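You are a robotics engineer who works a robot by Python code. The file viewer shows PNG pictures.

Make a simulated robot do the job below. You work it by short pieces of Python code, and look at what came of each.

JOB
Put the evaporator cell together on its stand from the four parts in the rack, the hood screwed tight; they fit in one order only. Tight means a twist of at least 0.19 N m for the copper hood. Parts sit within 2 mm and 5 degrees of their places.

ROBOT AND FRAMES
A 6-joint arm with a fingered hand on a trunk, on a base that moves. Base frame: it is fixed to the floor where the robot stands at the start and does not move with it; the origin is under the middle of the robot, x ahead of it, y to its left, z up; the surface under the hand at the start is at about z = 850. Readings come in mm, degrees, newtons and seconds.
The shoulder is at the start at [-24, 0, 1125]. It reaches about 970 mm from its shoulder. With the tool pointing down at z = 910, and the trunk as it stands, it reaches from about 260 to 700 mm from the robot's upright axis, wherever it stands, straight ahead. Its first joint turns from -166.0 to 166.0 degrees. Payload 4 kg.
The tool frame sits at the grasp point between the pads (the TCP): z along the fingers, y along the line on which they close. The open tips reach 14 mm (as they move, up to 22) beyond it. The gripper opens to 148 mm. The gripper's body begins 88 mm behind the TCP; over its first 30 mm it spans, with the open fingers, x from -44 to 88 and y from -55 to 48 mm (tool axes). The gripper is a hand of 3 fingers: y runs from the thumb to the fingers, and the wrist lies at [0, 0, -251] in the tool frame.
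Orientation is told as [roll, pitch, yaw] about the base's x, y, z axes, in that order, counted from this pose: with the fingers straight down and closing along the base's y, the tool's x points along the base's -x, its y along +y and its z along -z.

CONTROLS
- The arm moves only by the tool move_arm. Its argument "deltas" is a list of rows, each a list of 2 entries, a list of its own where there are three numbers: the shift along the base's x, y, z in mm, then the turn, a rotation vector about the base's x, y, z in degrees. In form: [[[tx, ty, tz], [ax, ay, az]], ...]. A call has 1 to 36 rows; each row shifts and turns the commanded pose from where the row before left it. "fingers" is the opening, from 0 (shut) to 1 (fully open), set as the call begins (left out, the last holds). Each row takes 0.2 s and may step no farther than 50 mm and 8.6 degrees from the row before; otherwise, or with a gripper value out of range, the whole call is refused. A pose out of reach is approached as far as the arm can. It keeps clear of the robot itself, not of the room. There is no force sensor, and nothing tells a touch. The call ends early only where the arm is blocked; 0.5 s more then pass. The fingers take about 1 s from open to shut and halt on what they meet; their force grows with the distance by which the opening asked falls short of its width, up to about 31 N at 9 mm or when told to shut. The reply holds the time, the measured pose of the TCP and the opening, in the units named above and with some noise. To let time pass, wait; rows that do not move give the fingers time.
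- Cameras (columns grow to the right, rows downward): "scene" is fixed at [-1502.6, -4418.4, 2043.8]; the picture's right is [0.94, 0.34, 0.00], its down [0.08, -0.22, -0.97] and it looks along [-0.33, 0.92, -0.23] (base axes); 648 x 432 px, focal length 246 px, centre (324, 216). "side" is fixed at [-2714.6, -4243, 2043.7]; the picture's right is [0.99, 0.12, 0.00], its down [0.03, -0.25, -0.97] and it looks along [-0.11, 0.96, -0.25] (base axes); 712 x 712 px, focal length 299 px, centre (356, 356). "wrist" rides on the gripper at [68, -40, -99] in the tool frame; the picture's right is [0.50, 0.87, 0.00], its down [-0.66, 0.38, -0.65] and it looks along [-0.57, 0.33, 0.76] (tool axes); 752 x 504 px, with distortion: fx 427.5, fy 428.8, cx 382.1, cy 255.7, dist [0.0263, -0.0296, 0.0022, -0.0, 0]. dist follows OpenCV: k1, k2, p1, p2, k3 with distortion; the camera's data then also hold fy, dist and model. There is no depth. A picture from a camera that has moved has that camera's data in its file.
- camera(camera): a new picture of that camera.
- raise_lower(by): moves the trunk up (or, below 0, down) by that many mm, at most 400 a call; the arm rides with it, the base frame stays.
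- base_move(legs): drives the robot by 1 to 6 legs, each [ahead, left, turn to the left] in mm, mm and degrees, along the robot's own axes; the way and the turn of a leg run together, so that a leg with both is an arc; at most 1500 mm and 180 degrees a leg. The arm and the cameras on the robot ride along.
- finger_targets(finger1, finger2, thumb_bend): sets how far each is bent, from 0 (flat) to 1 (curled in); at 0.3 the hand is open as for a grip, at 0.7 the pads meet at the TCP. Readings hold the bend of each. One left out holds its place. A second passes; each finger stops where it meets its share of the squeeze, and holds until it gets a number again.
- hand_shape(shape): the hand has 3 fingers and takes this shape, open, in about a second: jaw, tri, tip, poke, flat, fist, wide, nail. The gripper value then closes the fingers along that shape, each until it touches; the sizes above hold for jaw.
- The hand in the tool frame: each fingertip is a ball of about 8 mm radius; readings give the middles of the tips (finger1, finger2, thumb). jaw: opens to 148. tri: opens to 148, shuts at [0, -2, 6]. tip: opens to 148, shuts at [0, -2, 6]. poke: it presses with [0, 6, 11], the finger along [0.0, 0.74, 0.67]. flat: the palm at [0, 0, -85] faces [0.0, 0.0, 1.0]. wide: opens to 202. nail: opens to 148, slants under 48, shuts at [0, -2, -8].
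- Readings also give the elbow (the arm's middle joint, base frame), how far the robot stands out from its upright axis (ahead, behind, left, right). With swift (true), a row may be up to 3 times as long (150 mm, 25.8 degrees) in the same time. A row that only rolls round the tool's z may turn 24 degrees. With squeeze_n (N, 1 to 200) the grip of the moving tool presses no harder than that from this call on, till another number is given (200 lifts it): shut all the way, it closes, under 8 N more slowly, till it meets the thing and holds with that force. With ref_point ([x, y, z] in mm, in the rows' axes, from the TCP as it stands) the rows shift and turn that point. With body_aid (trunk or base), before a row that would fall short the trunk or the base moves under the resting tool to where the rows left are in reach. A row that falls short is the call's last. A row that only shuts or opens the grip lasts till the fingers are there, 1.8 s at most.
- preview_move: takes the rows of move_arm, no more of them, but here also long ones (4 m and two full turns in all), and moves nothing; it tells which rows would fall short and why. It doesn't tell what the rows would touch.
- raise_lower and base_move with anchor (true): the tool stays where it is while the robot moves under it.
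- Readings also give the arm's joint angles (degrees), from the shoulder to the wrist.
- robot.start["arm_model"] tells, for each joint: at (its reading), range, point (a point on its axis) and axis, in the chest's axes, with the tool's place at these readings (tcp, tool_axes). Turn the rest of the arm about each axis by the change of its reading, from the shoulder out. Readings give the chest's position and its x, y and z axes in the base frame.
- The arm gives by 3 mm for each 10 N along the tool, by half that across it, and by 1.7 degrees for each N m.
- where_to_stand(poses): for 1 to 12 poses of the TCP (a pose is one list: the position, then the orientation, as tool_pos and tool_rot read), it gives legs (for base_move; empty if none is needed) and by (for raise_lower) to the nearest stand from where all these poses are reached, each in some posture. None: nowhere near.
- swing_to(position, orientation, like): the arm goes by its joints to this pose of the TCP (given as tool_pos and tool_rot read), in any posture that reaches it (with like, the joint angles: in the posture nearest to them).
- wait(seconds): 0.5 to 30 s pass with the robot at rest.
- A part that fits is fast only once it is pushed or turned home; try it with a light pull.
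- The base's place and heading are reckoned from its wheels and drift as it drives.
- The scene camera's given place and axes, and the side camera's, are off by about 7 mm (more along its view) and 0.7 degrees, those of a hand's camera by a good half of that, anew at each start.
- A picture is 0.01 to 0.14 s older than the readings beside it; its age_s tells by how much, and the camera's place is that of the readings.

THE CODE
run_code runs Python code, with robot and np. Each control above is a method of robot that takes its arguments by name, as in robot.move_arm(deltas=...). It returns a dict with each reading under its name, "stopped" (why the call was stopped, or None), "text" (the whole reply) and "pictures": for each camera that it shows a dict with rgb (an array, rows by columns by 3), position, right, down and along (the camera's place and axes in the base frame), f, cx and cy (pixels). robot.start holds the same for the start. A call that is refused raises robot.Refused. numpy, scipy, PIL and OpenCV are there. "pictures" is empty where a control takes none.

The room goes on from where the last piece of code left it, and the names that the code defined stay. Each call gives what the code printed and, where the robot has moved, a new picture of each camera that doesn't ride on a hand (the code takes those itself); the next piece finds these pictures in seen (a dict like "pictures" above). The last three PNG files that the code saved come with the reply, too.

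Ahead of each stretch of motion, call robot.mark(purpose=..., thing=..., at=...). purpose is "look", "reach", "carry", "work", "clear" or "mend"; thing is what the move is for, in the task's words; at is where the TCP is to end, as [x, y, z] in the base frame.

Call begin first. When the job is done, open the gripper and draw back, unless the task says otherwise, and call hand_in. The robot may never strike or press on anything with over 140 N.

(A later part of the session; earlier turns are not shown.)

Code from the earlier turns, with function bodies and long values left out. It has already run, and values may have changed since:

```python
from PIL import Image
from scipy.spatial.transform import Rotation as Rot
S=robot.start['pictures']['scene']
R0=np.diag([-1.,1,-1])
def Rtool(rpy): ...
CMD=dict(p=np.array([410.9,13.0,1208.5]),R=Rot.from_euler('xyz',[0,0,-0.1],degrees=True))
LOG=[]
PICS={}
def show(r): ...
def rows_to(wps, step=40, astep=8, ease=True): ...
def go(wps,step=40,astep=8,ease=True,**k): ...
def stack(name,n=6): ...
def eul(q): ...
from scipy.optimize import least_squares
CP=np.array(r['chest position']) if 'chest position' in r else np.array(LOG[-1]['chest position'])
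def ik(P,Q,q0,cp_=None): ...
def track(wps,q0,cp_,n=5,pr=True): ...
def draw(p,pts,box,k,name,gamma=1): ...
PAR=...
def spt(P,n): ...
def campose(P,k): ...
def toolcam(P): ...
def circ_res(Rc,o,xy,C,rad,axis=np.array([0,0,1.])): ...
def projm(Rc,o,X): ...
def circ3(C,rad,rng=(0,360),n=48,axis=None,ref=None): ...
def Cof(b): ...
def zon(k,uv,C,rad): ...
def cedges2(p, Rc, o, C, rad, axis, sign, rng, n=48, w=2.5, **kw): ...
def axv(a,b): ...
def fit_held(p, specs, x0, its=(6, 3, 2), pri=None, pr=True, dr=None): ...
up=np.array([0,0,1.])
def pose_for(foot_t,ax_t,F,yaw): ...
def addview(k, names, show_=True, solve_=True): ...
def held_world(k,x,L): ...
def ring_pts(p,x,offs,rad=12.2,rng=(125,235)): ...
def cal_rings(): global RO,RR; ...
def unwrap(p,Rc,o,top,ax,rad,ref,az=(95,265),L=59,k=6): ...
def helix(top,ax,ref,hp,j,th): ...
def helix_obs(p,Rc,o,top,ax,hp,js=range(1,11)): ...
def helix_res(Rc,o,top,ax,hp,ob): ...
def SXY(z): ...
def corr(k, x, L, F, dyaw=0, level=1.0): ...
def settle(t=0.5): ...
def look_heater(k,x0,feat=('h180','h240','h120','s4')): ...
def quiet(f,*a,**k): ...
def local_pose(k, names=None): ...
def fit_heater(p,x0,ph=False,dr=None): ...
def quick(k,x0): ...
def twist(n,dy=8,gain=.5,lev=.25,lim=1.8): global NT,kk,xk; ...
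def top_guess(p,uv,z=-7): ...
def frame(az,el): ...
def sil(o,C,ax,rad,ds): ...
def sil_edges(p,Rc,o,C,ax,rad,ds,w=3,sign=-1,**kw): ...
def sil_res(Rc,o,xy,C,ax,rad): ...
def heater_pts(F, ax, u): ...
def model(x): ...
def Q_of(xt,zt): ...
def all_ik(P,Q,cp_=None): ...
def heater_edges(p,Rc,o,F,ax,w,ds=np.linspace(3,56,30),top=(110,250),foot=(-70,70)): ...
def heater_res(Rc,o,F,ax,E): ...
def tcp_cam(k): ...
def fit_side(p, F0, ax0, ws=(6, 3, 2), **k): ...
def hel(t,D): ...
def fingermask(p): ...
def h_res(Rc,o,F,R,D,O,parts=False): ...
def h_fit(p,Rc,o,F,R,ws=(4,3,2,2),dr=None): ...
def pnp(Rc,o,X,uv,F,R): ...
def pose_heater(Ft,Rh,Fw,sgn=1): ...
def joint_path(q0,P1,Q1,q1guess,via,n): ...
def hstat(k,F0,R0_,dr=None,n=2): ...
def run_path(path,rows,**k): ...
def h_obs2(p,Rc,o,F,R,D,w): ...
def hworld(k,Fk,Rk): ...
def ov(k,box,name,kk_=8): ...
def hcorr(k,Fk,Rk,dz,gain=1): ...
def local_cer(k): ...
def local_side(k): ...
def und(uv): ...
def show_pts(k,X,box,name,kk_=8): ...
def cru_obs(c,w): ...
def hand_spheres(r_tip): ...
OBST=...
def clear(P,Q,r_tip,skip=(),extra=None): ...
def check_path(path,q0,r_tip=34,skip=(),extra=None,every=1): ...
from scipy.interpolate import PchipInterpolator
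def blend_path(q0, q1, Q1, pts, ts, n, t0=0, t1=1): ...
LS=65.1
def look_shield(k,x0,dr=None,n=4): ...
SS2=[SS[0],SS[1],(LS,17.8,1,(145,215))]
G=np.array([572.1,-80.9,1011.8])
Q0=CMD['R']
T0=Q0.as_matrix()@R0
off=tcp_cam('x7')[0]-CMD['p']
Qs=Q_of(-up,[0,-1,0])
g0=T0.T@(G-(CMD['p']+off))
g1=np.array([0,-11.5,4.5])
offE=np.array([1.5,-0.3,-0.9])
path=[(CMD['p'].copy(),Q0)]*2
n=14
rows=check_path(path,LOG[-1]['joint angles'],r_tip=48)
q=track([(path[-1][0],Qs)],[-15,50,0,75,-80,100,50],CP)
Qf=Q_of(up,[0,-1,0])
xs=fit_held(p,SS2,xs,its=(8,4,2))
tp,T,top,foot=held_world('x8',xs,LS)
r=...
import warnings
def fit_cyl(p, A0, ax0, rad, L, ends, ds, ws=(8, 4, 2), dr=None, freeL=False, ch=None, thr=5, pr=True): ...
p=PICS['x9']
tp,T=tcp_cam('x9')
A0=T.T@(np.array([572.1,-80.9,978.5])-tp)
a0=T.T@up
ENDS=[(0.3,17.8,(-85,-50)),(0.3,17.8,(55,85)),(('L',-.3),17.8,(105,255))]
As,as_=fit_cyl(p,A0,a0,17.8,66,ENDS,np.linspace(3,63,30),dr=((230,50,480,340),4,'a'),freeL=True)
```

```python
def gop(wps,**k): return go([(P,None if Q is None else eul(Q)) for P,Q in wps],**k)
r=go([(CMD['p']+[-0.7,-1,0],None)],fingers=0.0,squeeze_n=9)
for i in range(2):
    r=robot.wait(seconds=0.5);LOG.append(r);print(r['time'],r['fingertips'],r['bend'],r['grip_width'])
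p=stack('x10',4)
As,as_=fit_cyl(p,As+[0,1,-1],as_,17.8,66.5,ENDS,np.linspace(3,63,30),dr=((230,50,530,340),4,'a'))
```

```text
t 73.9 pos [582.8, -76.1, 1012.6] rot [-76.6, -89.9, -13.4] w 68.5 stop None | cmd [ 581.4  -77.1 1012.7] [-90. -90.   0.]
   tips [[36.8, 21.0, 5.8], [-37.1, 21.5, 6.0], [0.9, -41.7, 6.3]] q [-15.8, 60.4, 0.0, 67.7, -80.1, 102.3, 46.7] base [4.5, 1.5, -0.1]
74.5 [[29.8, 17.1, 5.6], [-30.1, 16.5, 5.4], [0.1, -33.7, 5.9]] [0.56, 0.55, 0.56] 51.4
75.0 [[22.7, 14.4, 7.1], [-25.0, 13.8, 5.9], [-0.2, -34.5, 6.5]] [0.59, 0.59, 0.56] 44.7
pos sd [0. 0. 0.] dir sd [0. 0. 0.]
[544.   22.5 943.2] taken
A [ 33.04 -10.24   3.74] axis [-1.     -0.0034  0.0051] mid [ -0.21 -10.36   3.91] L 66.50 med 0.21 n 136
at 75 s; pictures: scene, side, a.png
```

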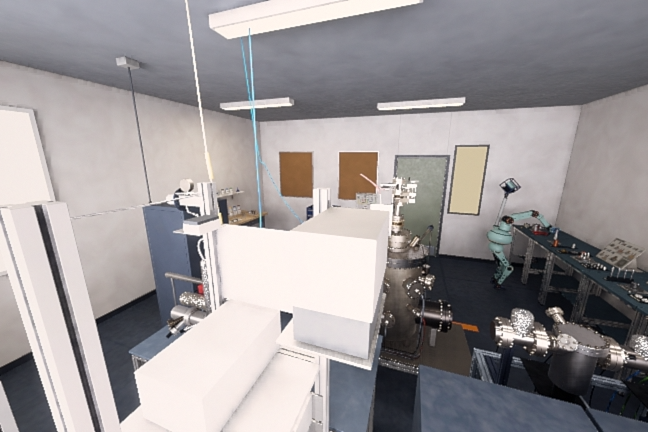

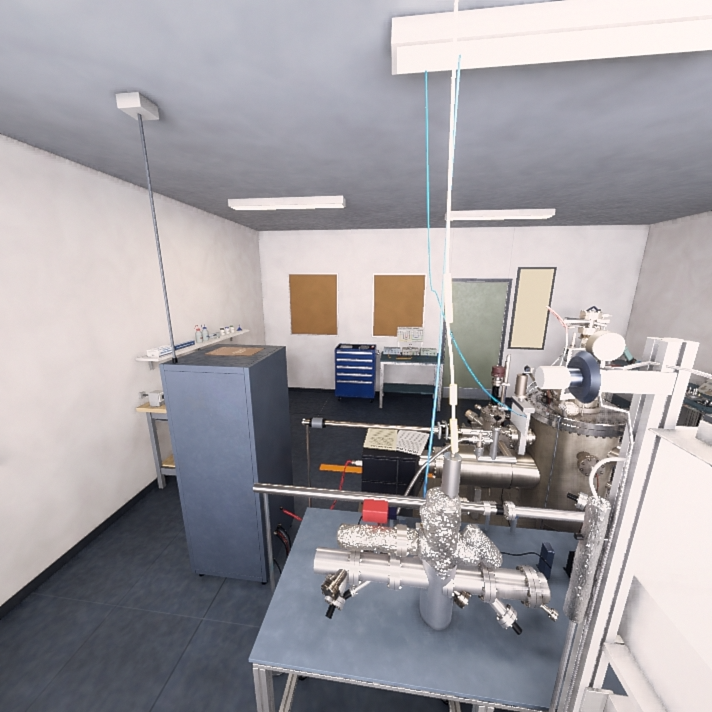

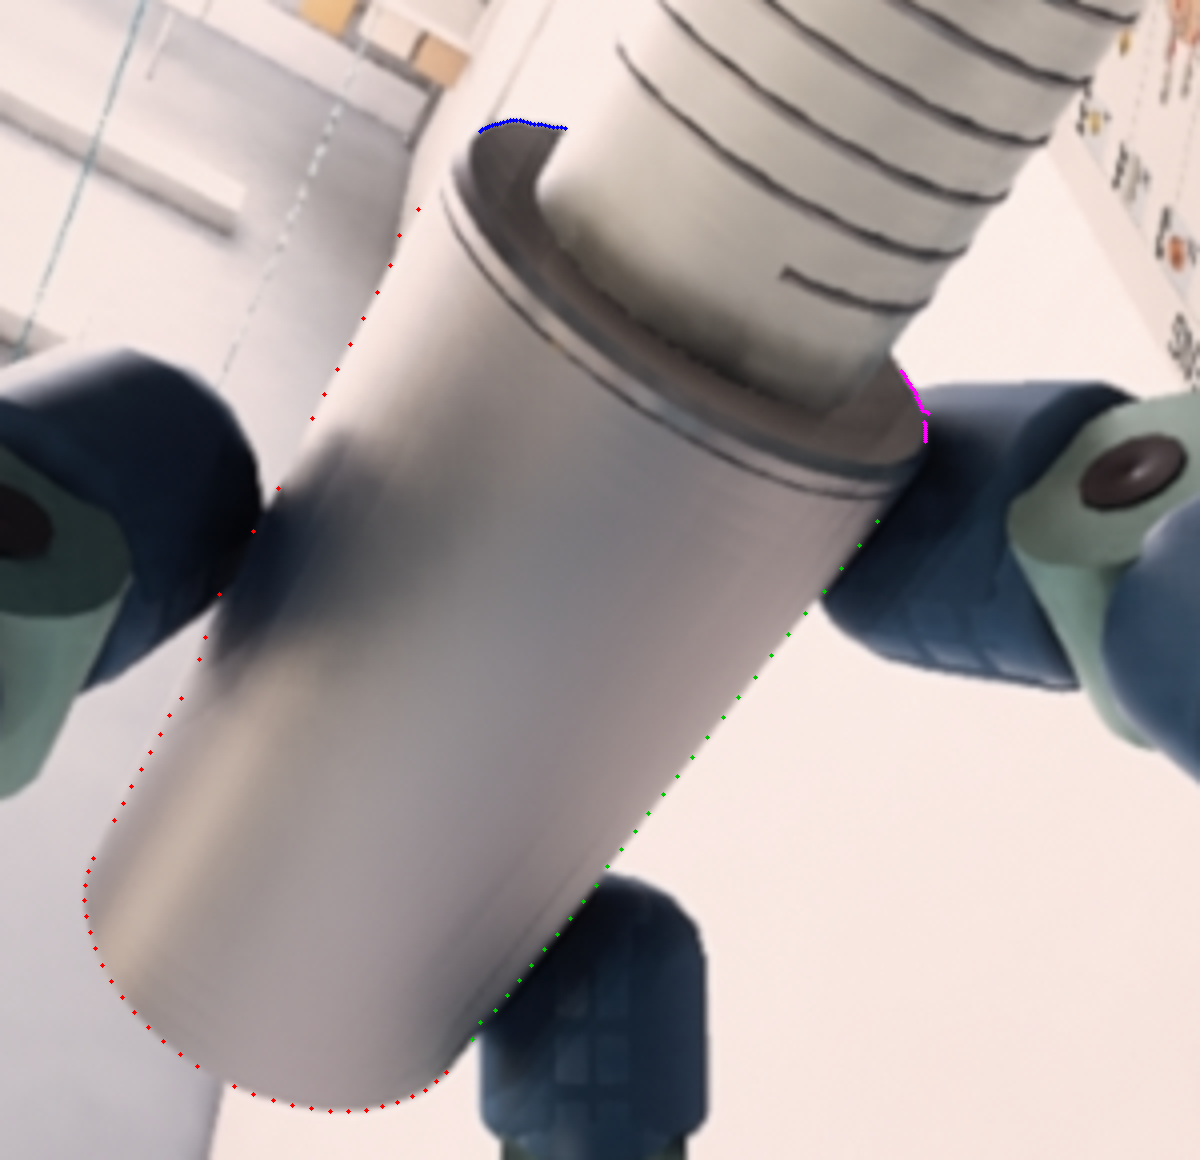

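```python
r=robot.wait(seconds=0.5);LOG.append(r);print(r['fingertips'])
OBST.pop('shield');LSH=66.5
mid=As+as_*LSH/2
SH_SPH=np.array([np.r_[mid+as_*d+17.8*np.array([0,np.cos(a),np.sin(a)]),.5] for d in(-33,-16,0,16,33) for a in np.radians(np.arange(0,360,30))])
Q0=CMD['R'];Pe=np.array([572.35,-80.4,978+9+33.3])-Qf.as_matrix()@R0@mid-np.array([1.5,0,-.8]);print(Pe)
cs=PchipInterpolator([0,.16,.3,.55,.75,1],[CMD['p'],CMD['p']+[0,0,24],[578,-77,1048],[570,-77,1048],[564,-77,1042],Pe]);path=[];n=27
for t in np.linspace(0,1,n+1)[1:]:
    s=np.clip((t-.06)/.9,0,1);s=.15*(.5-.5*np.cos(np.pi*s))+.85*s
    path.append((cs(t),Rot.from_rotvec([0,np.pi*s,0])*Q0))
rows=check_path(path,r['joint angles'],r_tip=31,extra=SH_SPH,every=2)
print(robot.preview_move(deltas=rows)['text'])
```

```text
[[17.5, 10.4, 7.2], [-17.6, 11.1, 7.0], [0.4, -36.8, 7.8]]
[ 560.49308282  -76.48903008 1021.31152087]
[ 581.  -77. 1019.] [-16.  60.  68. -80. 102.  46.] e0.0 step 7 0.0 ('heater', 8.4)
[ 581.  -77. 1031.] [-16.  58.  69. -80. 102.  37.] e0.0 step 5 6.5 ('heater', 10.0)
[ 581.  -77. 1039.] [-16.  57.  69. -80. 103.  23.] e0.0 step 4 6.9 ('heater', 8.8)
[ 579.  -77. 1047.] [-16.  56.  70. -80. 103.   8.] e0.0 step 3 7.3 ('heater', 13.8)
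[ 577.  -77. 1048.] [-16.  56.  71. -80. 103.  -7.] e0.0 step 1 7.7 ('heater', 19.0)
[ 575.  -77. 1048.] [-16.  55.  72. -80. 103. -22.] e0.0 step 1 7.9 ('heater', 28.2)
[ 572.  -77. 1048.] [-16.  55.  72. -80. 103. -38.] e0.0 step 1 8.0 ('heater', 40.9)
[ 570.  -77. 1048.] [-16.  55.  73. -80. 103. -53.] e0.0 step 1 8.0 ('heater', 36.8)
[ 567.  -77. 1047.] [-16.  55.  74. -80. 103. -69.] e0.0 step 2 7.9 ('heater', 23.8)
[ 565.  -77. 1044.] [-16.  55.  74. -80. 103. -84.] e0.0 step 2 7.7 ('heater', 13.5)
[ 563.  -77. 1041.] [-16.  55.  75. -80. 102. -98.] e0.0 step 2 7.4 ('heater', 8.0)
[ 562.  -77. 1036.] [ -16.   55.   75.  -79.  102. -112.] e0.0 step 3 7.0 ('heater', 7.7)
[ 561.  -77. 1029.] [ -16.   56.   75.  -79.  102. -125.] e0.0 step 4 6.6 ('heater', 12.3)
[ 560.  -76. 1021.] [ -16.   57.   75.  -79.  102. -130.] e0.0 step 4 0.0 ('heater', 10.4)
rows 27 max step 6.7 8.0
every row is in reach
fingertips at the last pose, as now bent (base frame): [[550.0, -84.0, 1038.0], [550.0, -84.0, 1003.0], [598.0, -84.0, 1021.0]]
at 76 s; pictures: scene, side
```

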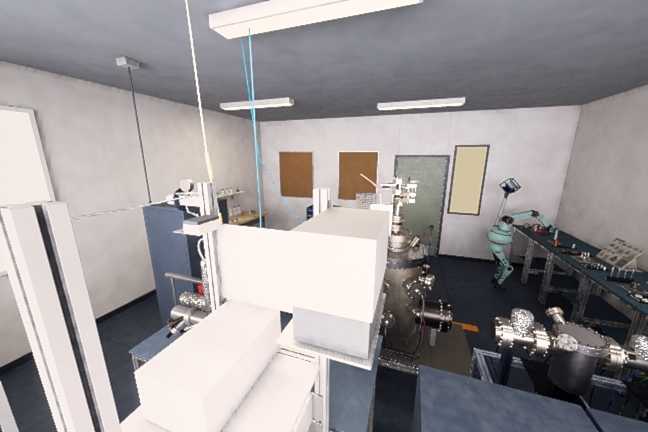

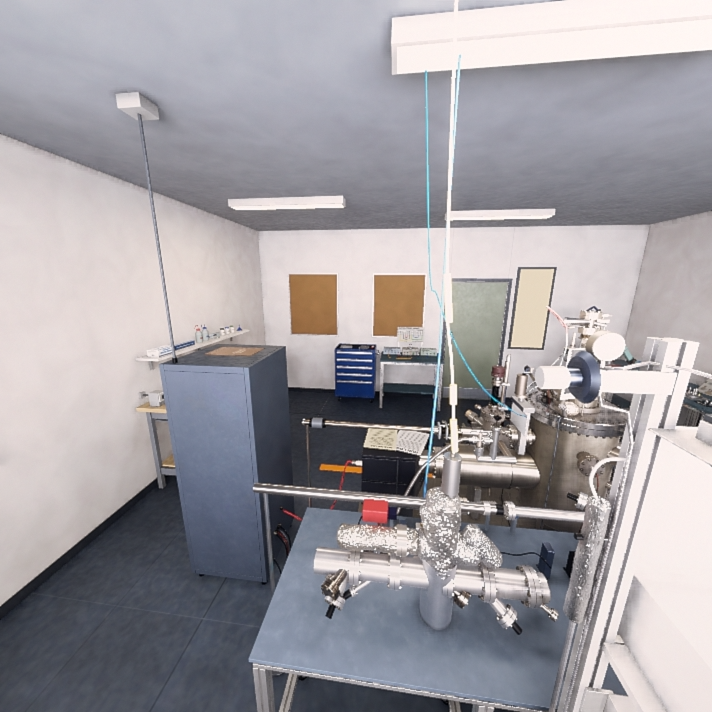

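```python
print(CMD['p'] if isinstance(CMD,dict) else CMD)
print(len(rows), len(path))
print(np.round(np.array([r[0] for r in rows]),1))
```

```text
[ 581.4  -77.1 1012.7]
27 27
[[ 0.   0.   6.7]
 [ 0.   0.   6.1]
 [ 0.   0.   5.4]
 [ 0.   0.   4.6]
 [-0.2  0.   4. ]
 [-0.8  0.   4. ]
 [-1.1  0.   3.1]
 [-1.2  0.   1.4]
 [-1.1  0.   0. ]
 [-1.1  0.   0. ]
 [-1.2  0.   0. ]
 [-1.2  0.   0. ]
 [-1.2  0.   0. ]
 [-1.2  0.   0. ]
 [-1.2  0.  -0. ]
 [-1.2  0.  -0.4]
 [-1.2  0.  -0.9]
 [-1.2  0.  -1.2]
 [-1.1  0.  -1.5]
 [-0.9  0.  -1.6]
 [-0.7  0.  -1.8]
 [-0.7  0.  -2.2]
 [-0.6  0.1 -2.7]
 [-0.6  0.1 -3.1]
 [-0.5  0.1 -3.5]
 [-0.4  0.1 -3.8]
 [-0.3  0.1 -4. ]]
at 76 s; pictures: none, as the robot has not moved
```

```python
robot.mark(purpose='carry',thing='shield: turn it over, open end down, above the heater',at=[560.5,-76.5,1021.3])
r=run_path(path,rows)
p=stack('sh_roll',6)
from PIL import Image
Image.fromarray(p['rgb']).resize((1504,1008),Image.LANCZOS).save('a.png')
print(ENDS)
```

```text
t 81.3 pos [561.2, -75.7, 1020.7] rot [178.1, 89.8, -91.8] w 36.0 stop None | cmd [ 560.5  -76.5 1021.3] [-90.  90.   0.]
   tips [[6.8, 8.9, 4.3], [-11.7, 7.3, 3.6], [0.2, -37.0, 6.1]] q [-16.4, 56.9, 0.0, 74.4, -79.3, 102.3, -130.0] base [4.5, 1.5, -0.1]
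pos sd [0. 0. 0.] dir sd [0. 0. 0.]
[ 600.6   23.1 1088.1] taken
[(0.3, 17.8, (-85, -50)), (0.3, 17.8, (55, 85)), (('L', -0.3), 17.8, (105, 255))]
at 81 s; pictures: scene, side, a.png
```

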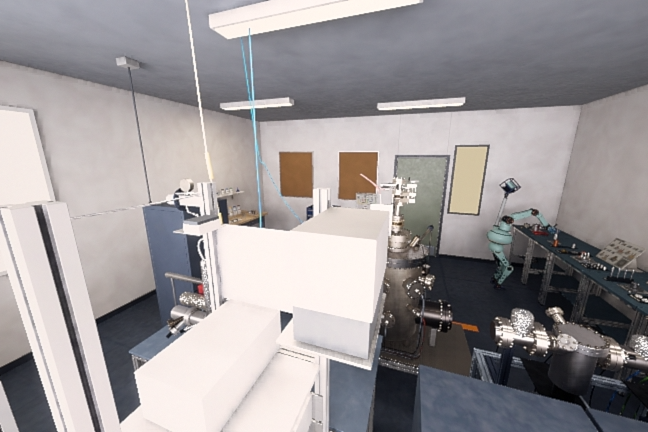

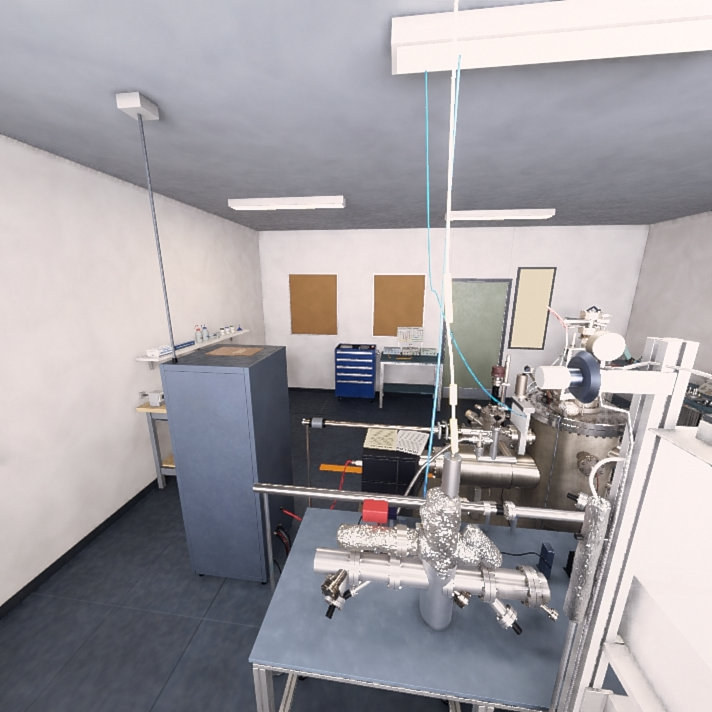

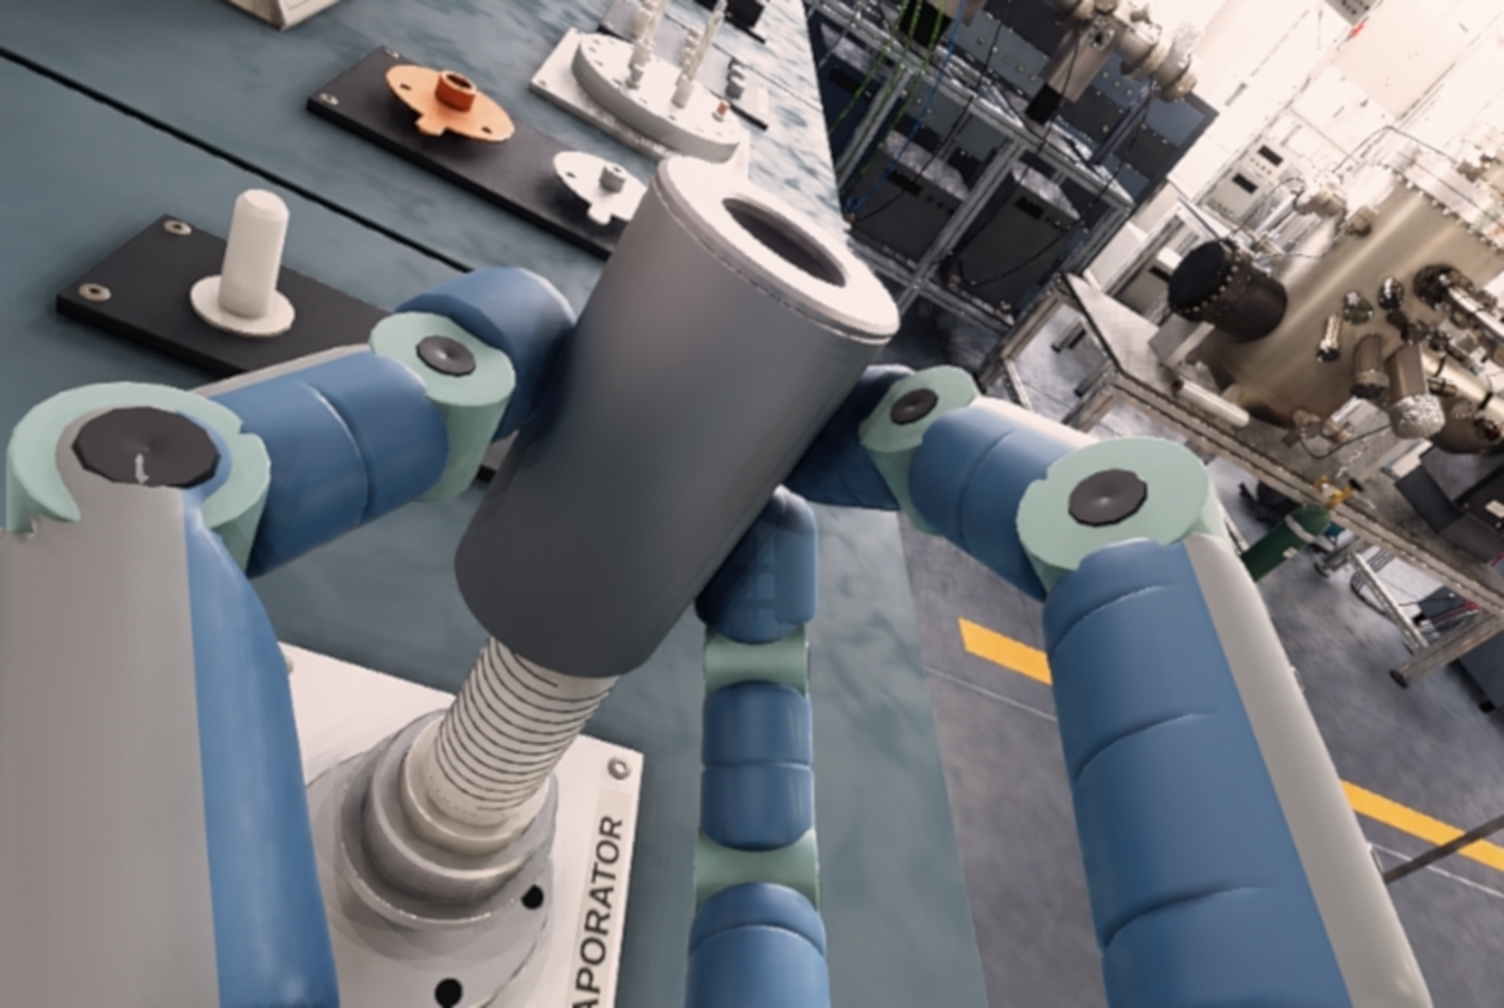

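```python
p=PICS['sh_roll']
Rt,ot=toolcam(PAR)
A0=np.array([33.,-14,3.7]);a0=np.array([-1.,0,0])
pts=[projm(Rt,ot,circ3(A0,17.8,a0)) ] if False else None
```

```text
at 81 s; pictures: none, as the robot has not moved
```

```python
A0=np.array([33.,-14,3.7]);a0=np.array([-1.,0,0])
Rc,o=campose(PAR,'sh_roll')
P1=projm(Rt,ot,circ3(A0,17.8,(0,360),48,a0,A0-ot));P2=projm(Rt,ot,circ3(A0+a0*66.3,17.8,(0,360),48,a0,A0-ot))
H=projm(Rc,o,np.array([spt(PAR,'h%d'%a) for a in range(0,360,60)]+[spt(PAR,n) for n in('s1','s2','s3','s4')]))
print(H.round(0))
draw(p,[P1,P2,H],(120,50,480,504),3,'a')
```

```text
[[145. 416.]
 [156. 479.]
 [223. 493.]
 [265. 445.]
 [249. 393.]
 [195. 378.]
 [309. 381.]
 [280. 581.]
 [ 24. 541.]
 [138. 330.]]
at 81 s; pictures: a.png
```

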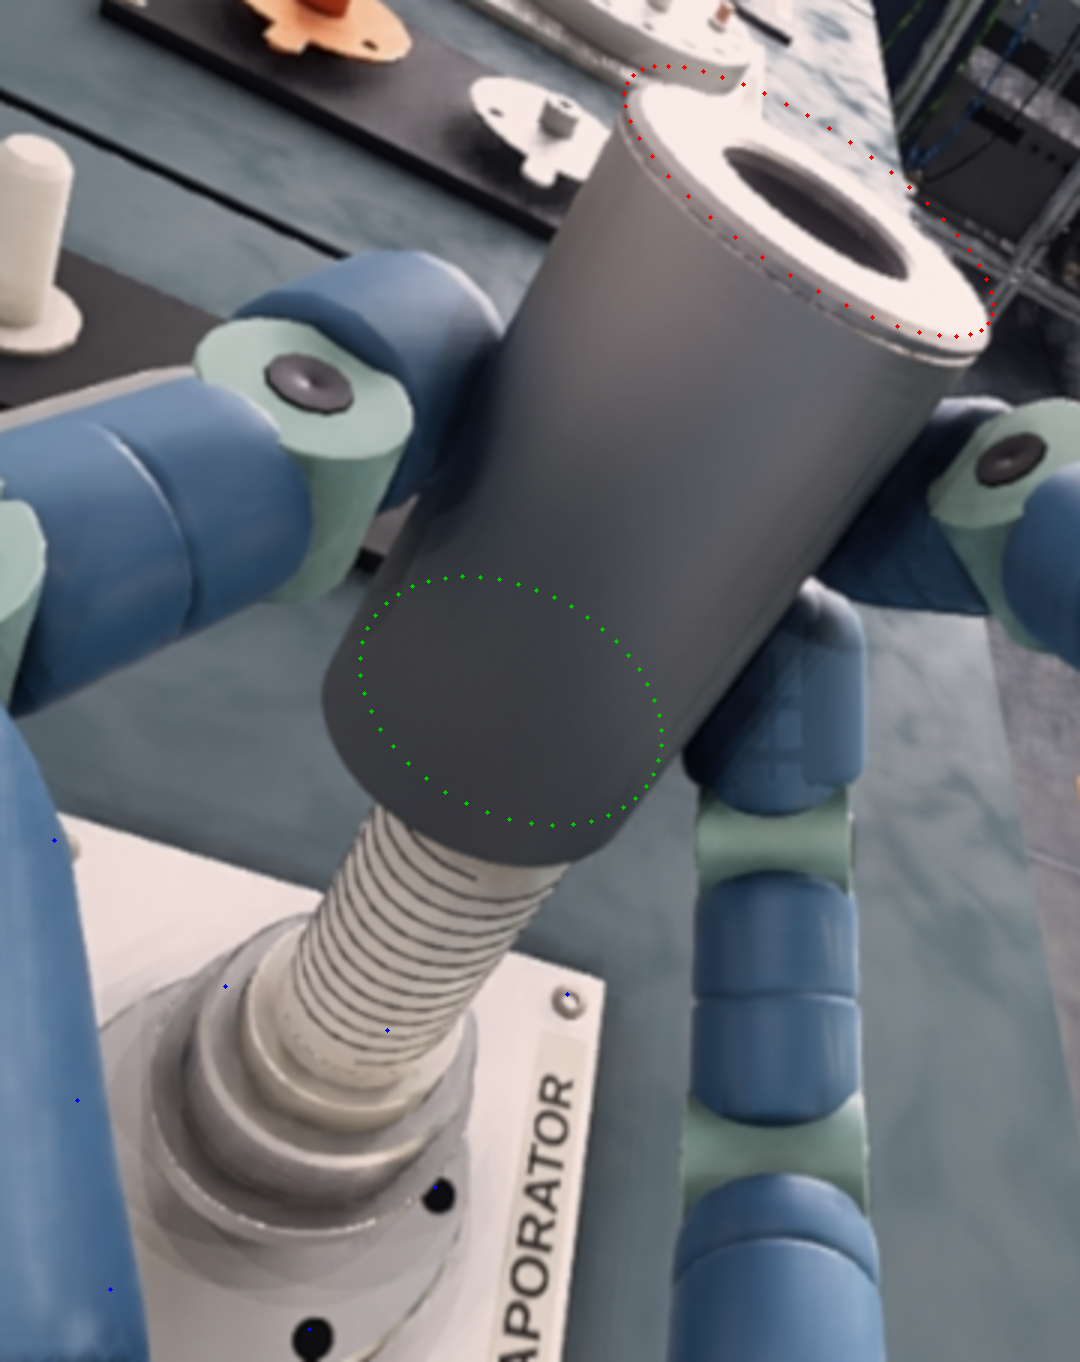

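```python
c2=lambda L:np.array([[120+(x+.5)/3-.5,50+(y+.5)/3-.5] for x,y in L])
SL=c2([(615,125),(560,228),(505,335),(380,580),(335,660)]);SR=c2([(960,375),(900,455),(820,570),(700,725),(625,825)])
BR=c2([(323,700),(340,755),(380,805),(450,848),(520,865),(580,858)])
TR=c2([(625,125),(680,200),(760,272),(850,328),(930,358),(965,362)])
def f(x):
    a=np.array([-1,x[3],x[4]]);a/=np.linalg.norm(a);A=x[:3]
    return np.r_[sil_res(Rt,ot,und(SL),A,a,17.8),sil_res(Rt,ot,und(SR),A,a,17.8),circ_res(Rt,ot,und(BR),A+a*66,17.8,a),circ_res(Rt,ot,und(TR),A+a*1.8,17.8,a)]
s=least_squares(f,[33,-14,3.7,0,0]);print(s.x.round(3),s.fun.round(1))
a1=np.array([-1,s.x[3],s.x[4]]);a1/=np.linalg.norm(a1);A1=s.x[:3]
ENDS2=[(('L',-0.3),17.8,(105,255))]
A2,a2=fit_cyl(p,A1,a1,17.8,66.3,ENDS2,np.r_[np.linspace(4,22,14),np.linspace(48,62,10)],ws=(3,2),dr=((120,50,480,504),3,'a'))
draw(p,[projm(Rt,ot,circ3(A2,17.8,(0,360),48,a2,A2-ot)),projm(Rt,ot,circ3(A2+66.3*a2,17.8,(0,360),48,a2,A2-ot)),projm(Rt,ot,circ3(A2,9.2,(0,360),48,a2,A2-ot))],(120,50,480,504),3,'b')
```

```text
[ 32.004 -13.239   3.346  -0.044  -0.103] [ 0.4  0.6  0.2 -1.3 -0.5 -0.5 -0.6  1.1 -0.1 -0.3  0.5  0.5  0.7  0.1
 -0.4 -0.7 -1.  -0.8  0.8  0.7 -0.3 -0.1]
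A [ 32.08 -13.47   2.96] axis [-0.9941 -0.0449 -0.0983] mid [ -0.87 -14.96  -0.29] L 66.30 med 0.11 n 72
at 81 s; pictures: a.png, b.png
```

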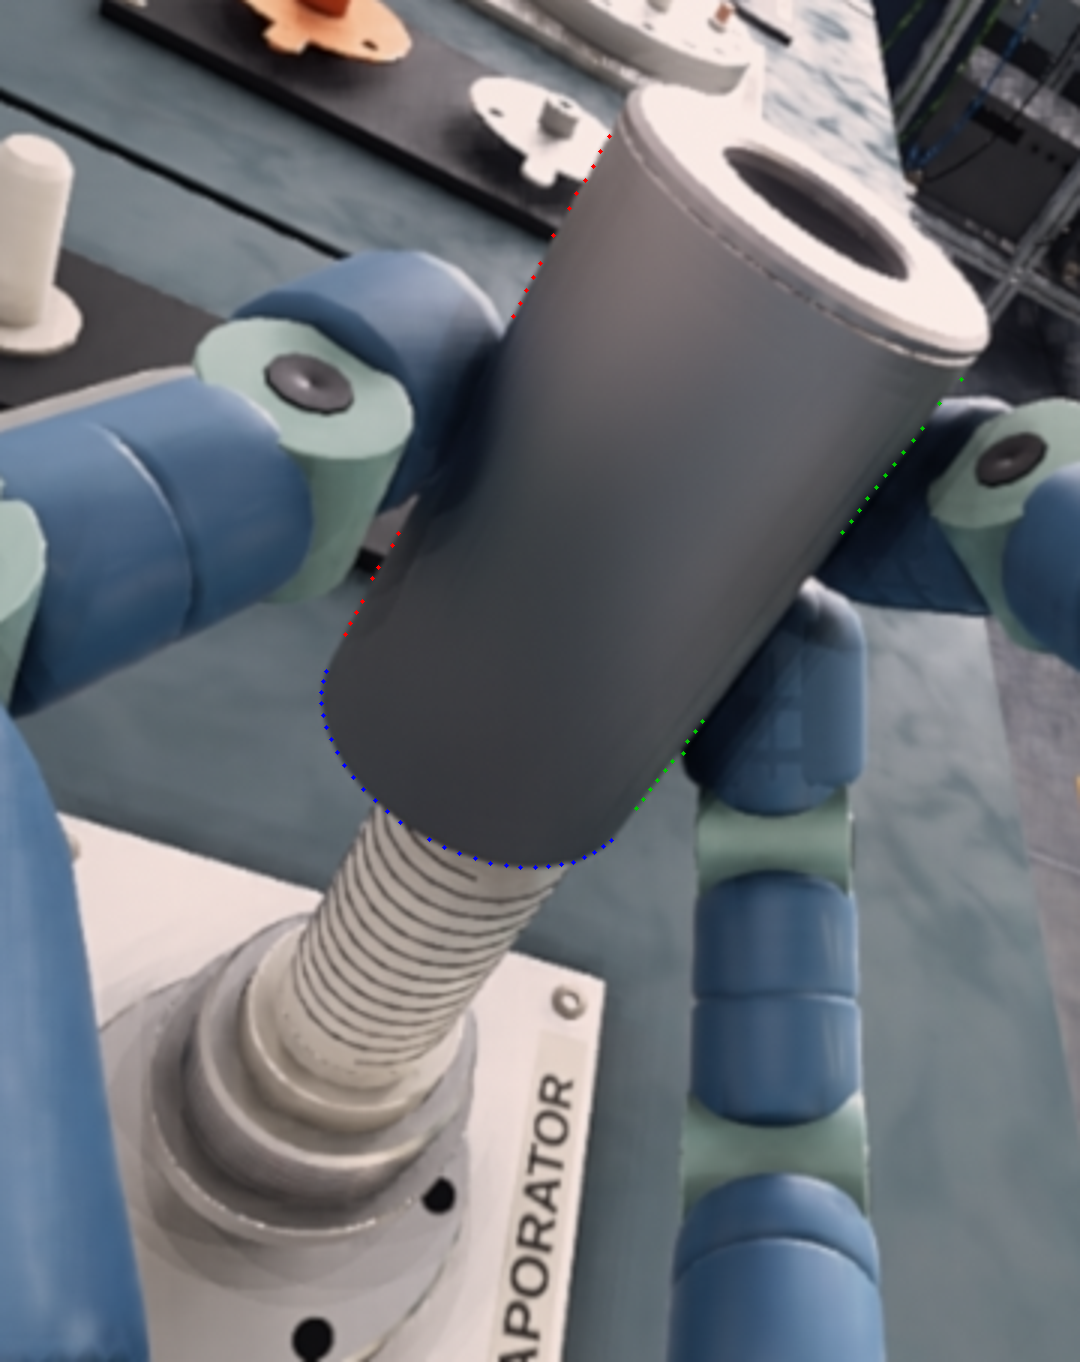

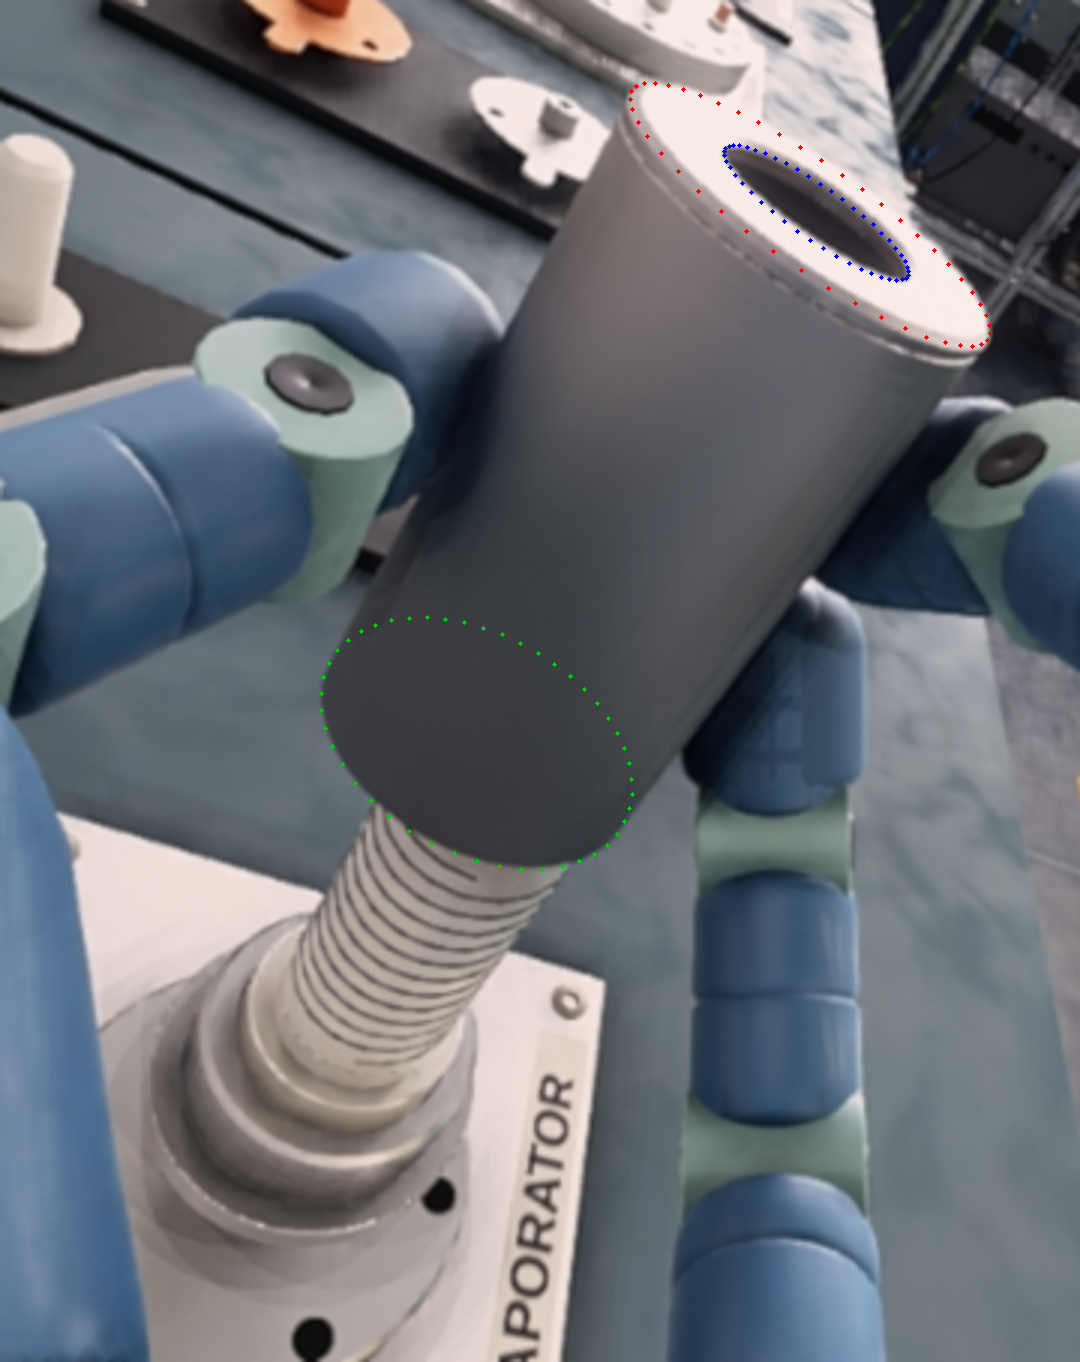

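```python
print(local_pose('sh_roll',['h120','h180','s1']),[round(PAR['sh_roll_%d'%i],2) for i in range(6)])
tp,T=tcp_cam('sh_roll');print(tp.round(2),T.round(3))
Aw=tp+T@A2;aw=T@a2;print('lid',Aw.round(2),'bottom',(Aw+aw*66.3).round(2),'axis',aw.round(4))
print('stand',SXY(978),SXY(914))
Rc,o=campose(PAR,'sh_roll')
S=sil_edges(p,Rc,o,np.r_[SXY(920),920],up,12.1,np.linspace(6,50,20),3,sign=0,thr=5)
print([np.round(np.median(sil_res(Rc,o,und(s),np.r_[SXY(920),920],up,12.1)),2) for s in S])
draw(p,S+[projm(Rc,o,circ3(np.r_[SXY(920),919.8],15.35)),projm(Rc,o,circ3(np.r_[SXY(914),913.8],20)),projm(Rc,o,circ3(np.r_[SXY(900),900],23.5))],(150,290,330,504),6,'a')
```

```text
0.5872468479440984 [np.float64(1.1), np.float64(-1.33), np.float64(0.18), np.float64(-0.08), np.float64(0.01), np.float64(-0.05)]
[ 562.    -77.29 1021.18] [[-0.    -1.     0.002]
 [ 0.005 -0.002 -1.   ]
 [ 1.    -0.     0.005]]
lid [ 575.47  -80.06 1053.28] bottom [578.46 -73.88 987.34] axis [ 0.0452  0.0932 -0.9946]
stand [572.34666378 -80.42330045 978.        ] [572.34666378 -80.42330045 914.        ]
Traceback (most recent call last):
  File "code85", line 6, in <module>
    S=sil_edges(p,Rc,o,np.r_[SXY(920),920],up,12.1,np.linspace(6,50,20),3,sign=0,thr=5)
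  File "code42", line 18, in sil_edges
    for L,L2 in zip(sil(o,C,ax,rad,ds),sil(o,C,ax,rad+.2,ds)):
                    ~~~^^^^^^^^^^^^^^^
  File "code42", line 14, in sil
    v=o-C;v=v-ax*(v@ax);D=np.linalg.norm(v);v/=D;w=np.cross(ax,v);c=rad/D;s=np.sqrt(1-c*c)
      ~^~
ValueError: operands could not be broadcast together with shapes (3,) (4,)
at 81 s; pictures: none, as the robot has not moved
```

```python
S=sil_edges(p,Rc,o,SXY(920),up,12.1,np.linspace(6,45,20),3,sign=0,thr=5)
print([np.round(sil_res(Rc,o,und(s),SXY(920),up,12.1),1) for s in S])
draw(p,S+[projm(Rc,o,circ3(SXY(919.8),15.35)),projm(Rc,o,circ3(SXY(913.8),20)),projm(Rc,o,circ3(SXY(900),23.5))],(150,290,330,504),6,'a')
```

```text
[array([ 0.5,  1.1,  0.7, -0. ,  0.4,  0.6,  0.6,  0.5,  0.5,  0.8,  1. ,
        1.3,  0.4, -0.9,  0.5, -0.7,  0.8, -0.5,  1.5, -0.6]), array([-1.1, -0.1,  0.6, -0.1,  1.1,  0. , -0.3, -3. , -2.3, -2. , -1.7,
       -0.3, -3.7])]
at 81 s; pictures: a.png
```

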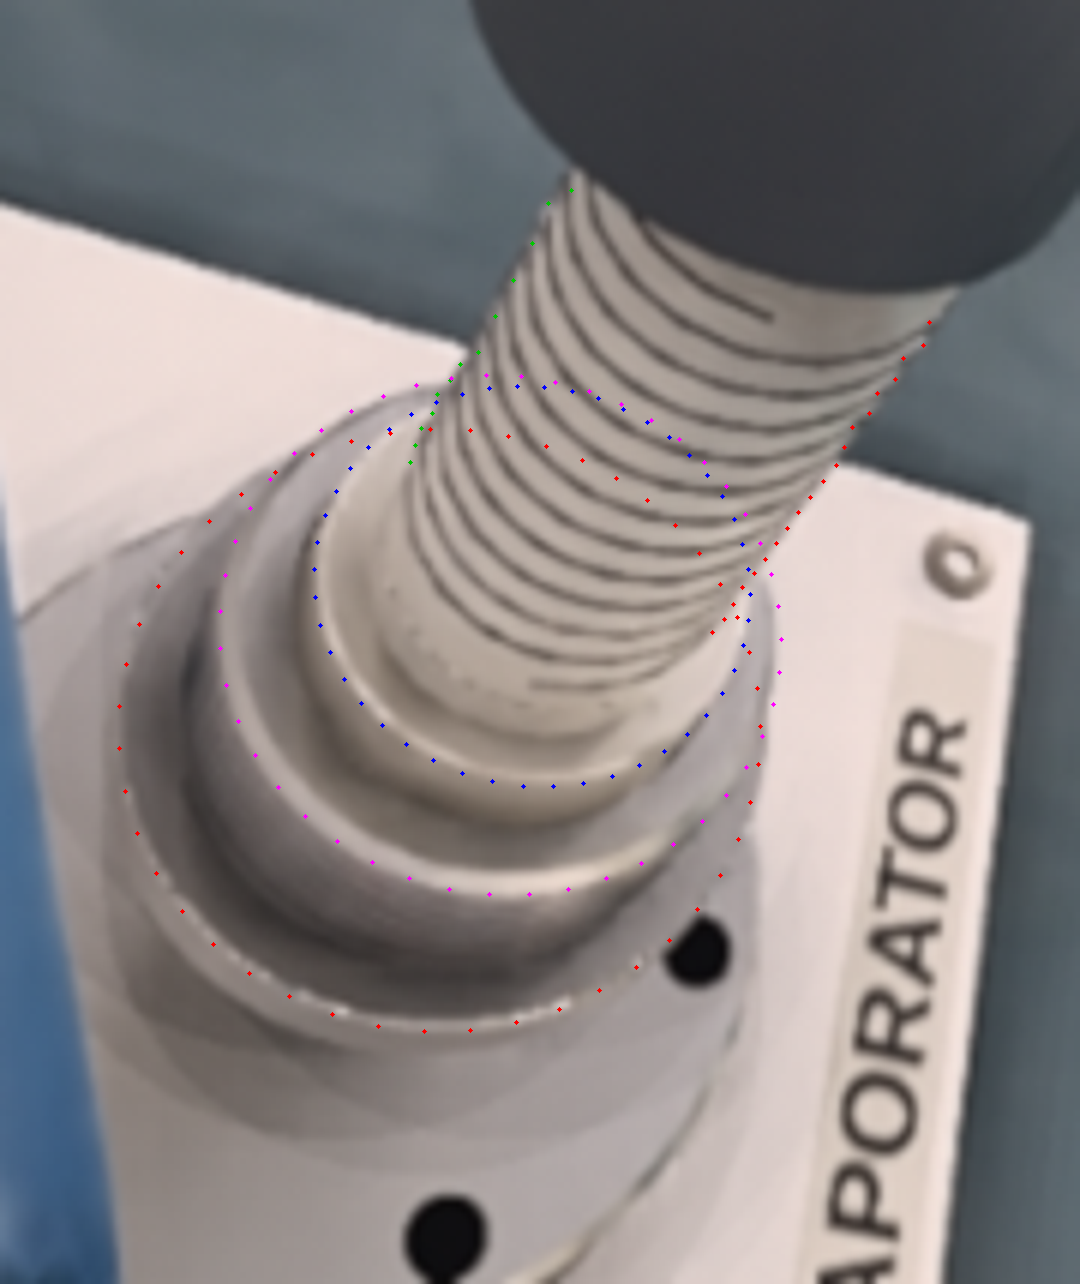

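```python
def aim(k,B,a,target,tax=(0,0,-1.)):
    # command pose that puts the held point B (tool) at target with axis a (tool) along tax
    tp,T=tcp_cam(k);aw=T@a;v=np.cross(aw,tax);dR=Rot.from_rotvec(v/np.linalg.norm(v)*np.arcsin(np.linalg.norm(v)))
    tp2=np.array(target)-dR.apply(T@B)
    return CMD['p']+tp2-tp,dR*CMD['R']
B2=A2+a2*66.3
Pa,Qa=aim('sh_roll',B2,a2,SXY(984.5));Pb=Pa-[0,0,27]
print(Pa,Pb,eul(Qa),Rtool(Qa) if False else '')
rows,_,_=rows_to([(Pa,eul(Qa)),(Pb,None),(Pb-[0,0,44],None)],10,3,True)
print(robot.preview_move(deltas=rows)['text'])
q,e=ik(Pb-[0,0,44],Qa,np.array(LOG[-1]['joints'] if 'joints' in LOG[-1] else [-16.4,56.9,0,74.4,-79.3,102.3,-130]));print(q.round(1),e)
```

```text
[ 555.93222514  -79.82939181 1019.35252266] [555.93222514 -79.82939181 992.35252266] [ 154.14435463   84.05409132 -115.85564537] 
every row is in reach
fingertips at the last pose, as now bent (base frame): [[549.0, -83.0, 956.0], [549.0, -85.0, 937.0], [594.0, -86.0, 947.0]]
[ -15.7   67.9    0.    69.1  -81.6  104.9 -127.5] 8.903426780049393e-12
at 81 s; pictures: scene, side
```

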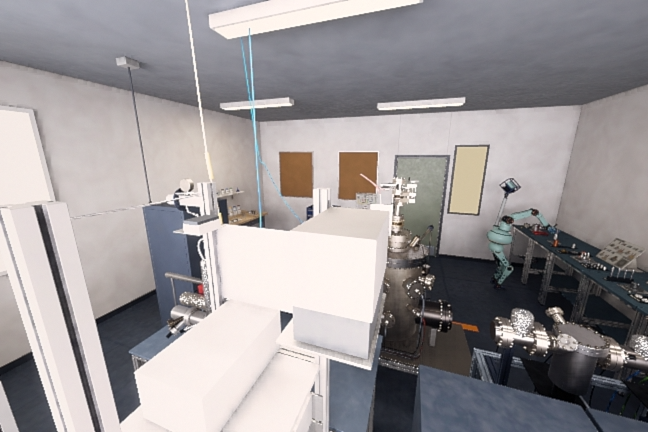

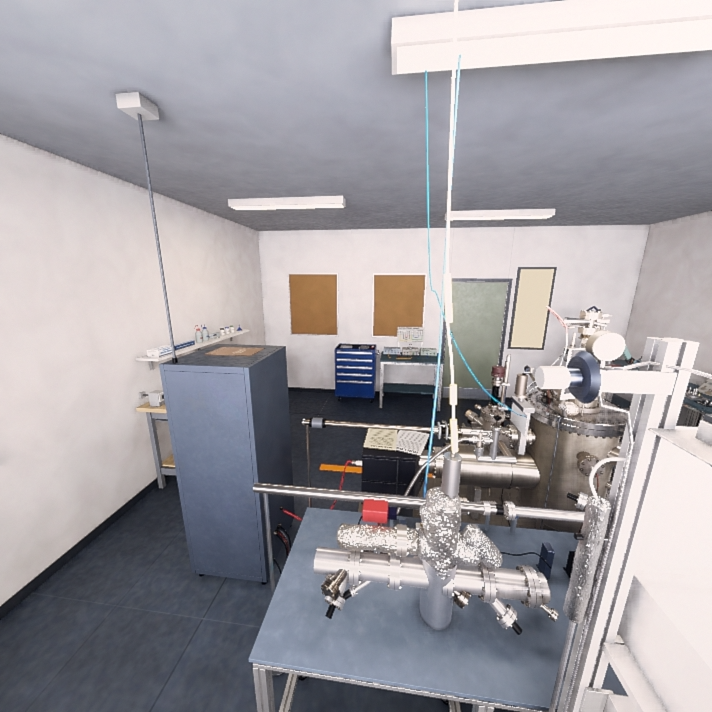

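```python
robot.mark(purpose='carry',thing='shield: over the heater onto the stand',at=[556,-79.8,948])
r=gop([(Pa+[0,0,1],Qa),(Pa-[0,0,2],None),(Pb,None)],step=7,astep=2.5)
p=stack('sh_in1',6)
DS=np.r_[np.linspace(4,22,14),np.linspace(48,62,10)]
A3,a3=fit_cyl(p,A2,a2,17.8,66.3,ENDS2,DS,ws=(6,3,2),dr=((120,50,480,504),3,'a'))
tp,T=tcp_cam('sh_in1');print((tp+T@A3).round(2),(tp+T@(A3+66.3*a3)).round(2),(T@a3).round(4))
```

```text
t 83.2 pos [557.2, -81.5, 991.4] rot [154.1, 84.3, -115.7] w 35.8 stop None | cmd [555.9 -79.8 992.4] [ 154.1   84.1 -115.9]
   tips [[7.2, 7.5, 5.3], [-11.7, 7.3, 3.6], [0.2, -37.0, 6.1]] q [-15.9, 62.3, 0.0, 72.9, -81.9, 105.1, -129.3] base [4.5, 1.5, -0.1]
pos sd [0. 0. 0.] dir sd [0. 0. 0.]
[ 599.8   24.5 1048.9] taken
A [ 32.18 -13.7    3.55] axis [-0.9926 -0.041  -0.1142] mid [ -0.73 -15.06  -0.24] L 66.30 med 0.09 n 75
[ 572.44  -80.48 1024.12] [572.36 -78.97 957.84] [-0.0013  0.0228 -0.9997]
at 83 s; pictures: scene, side, a.png
```

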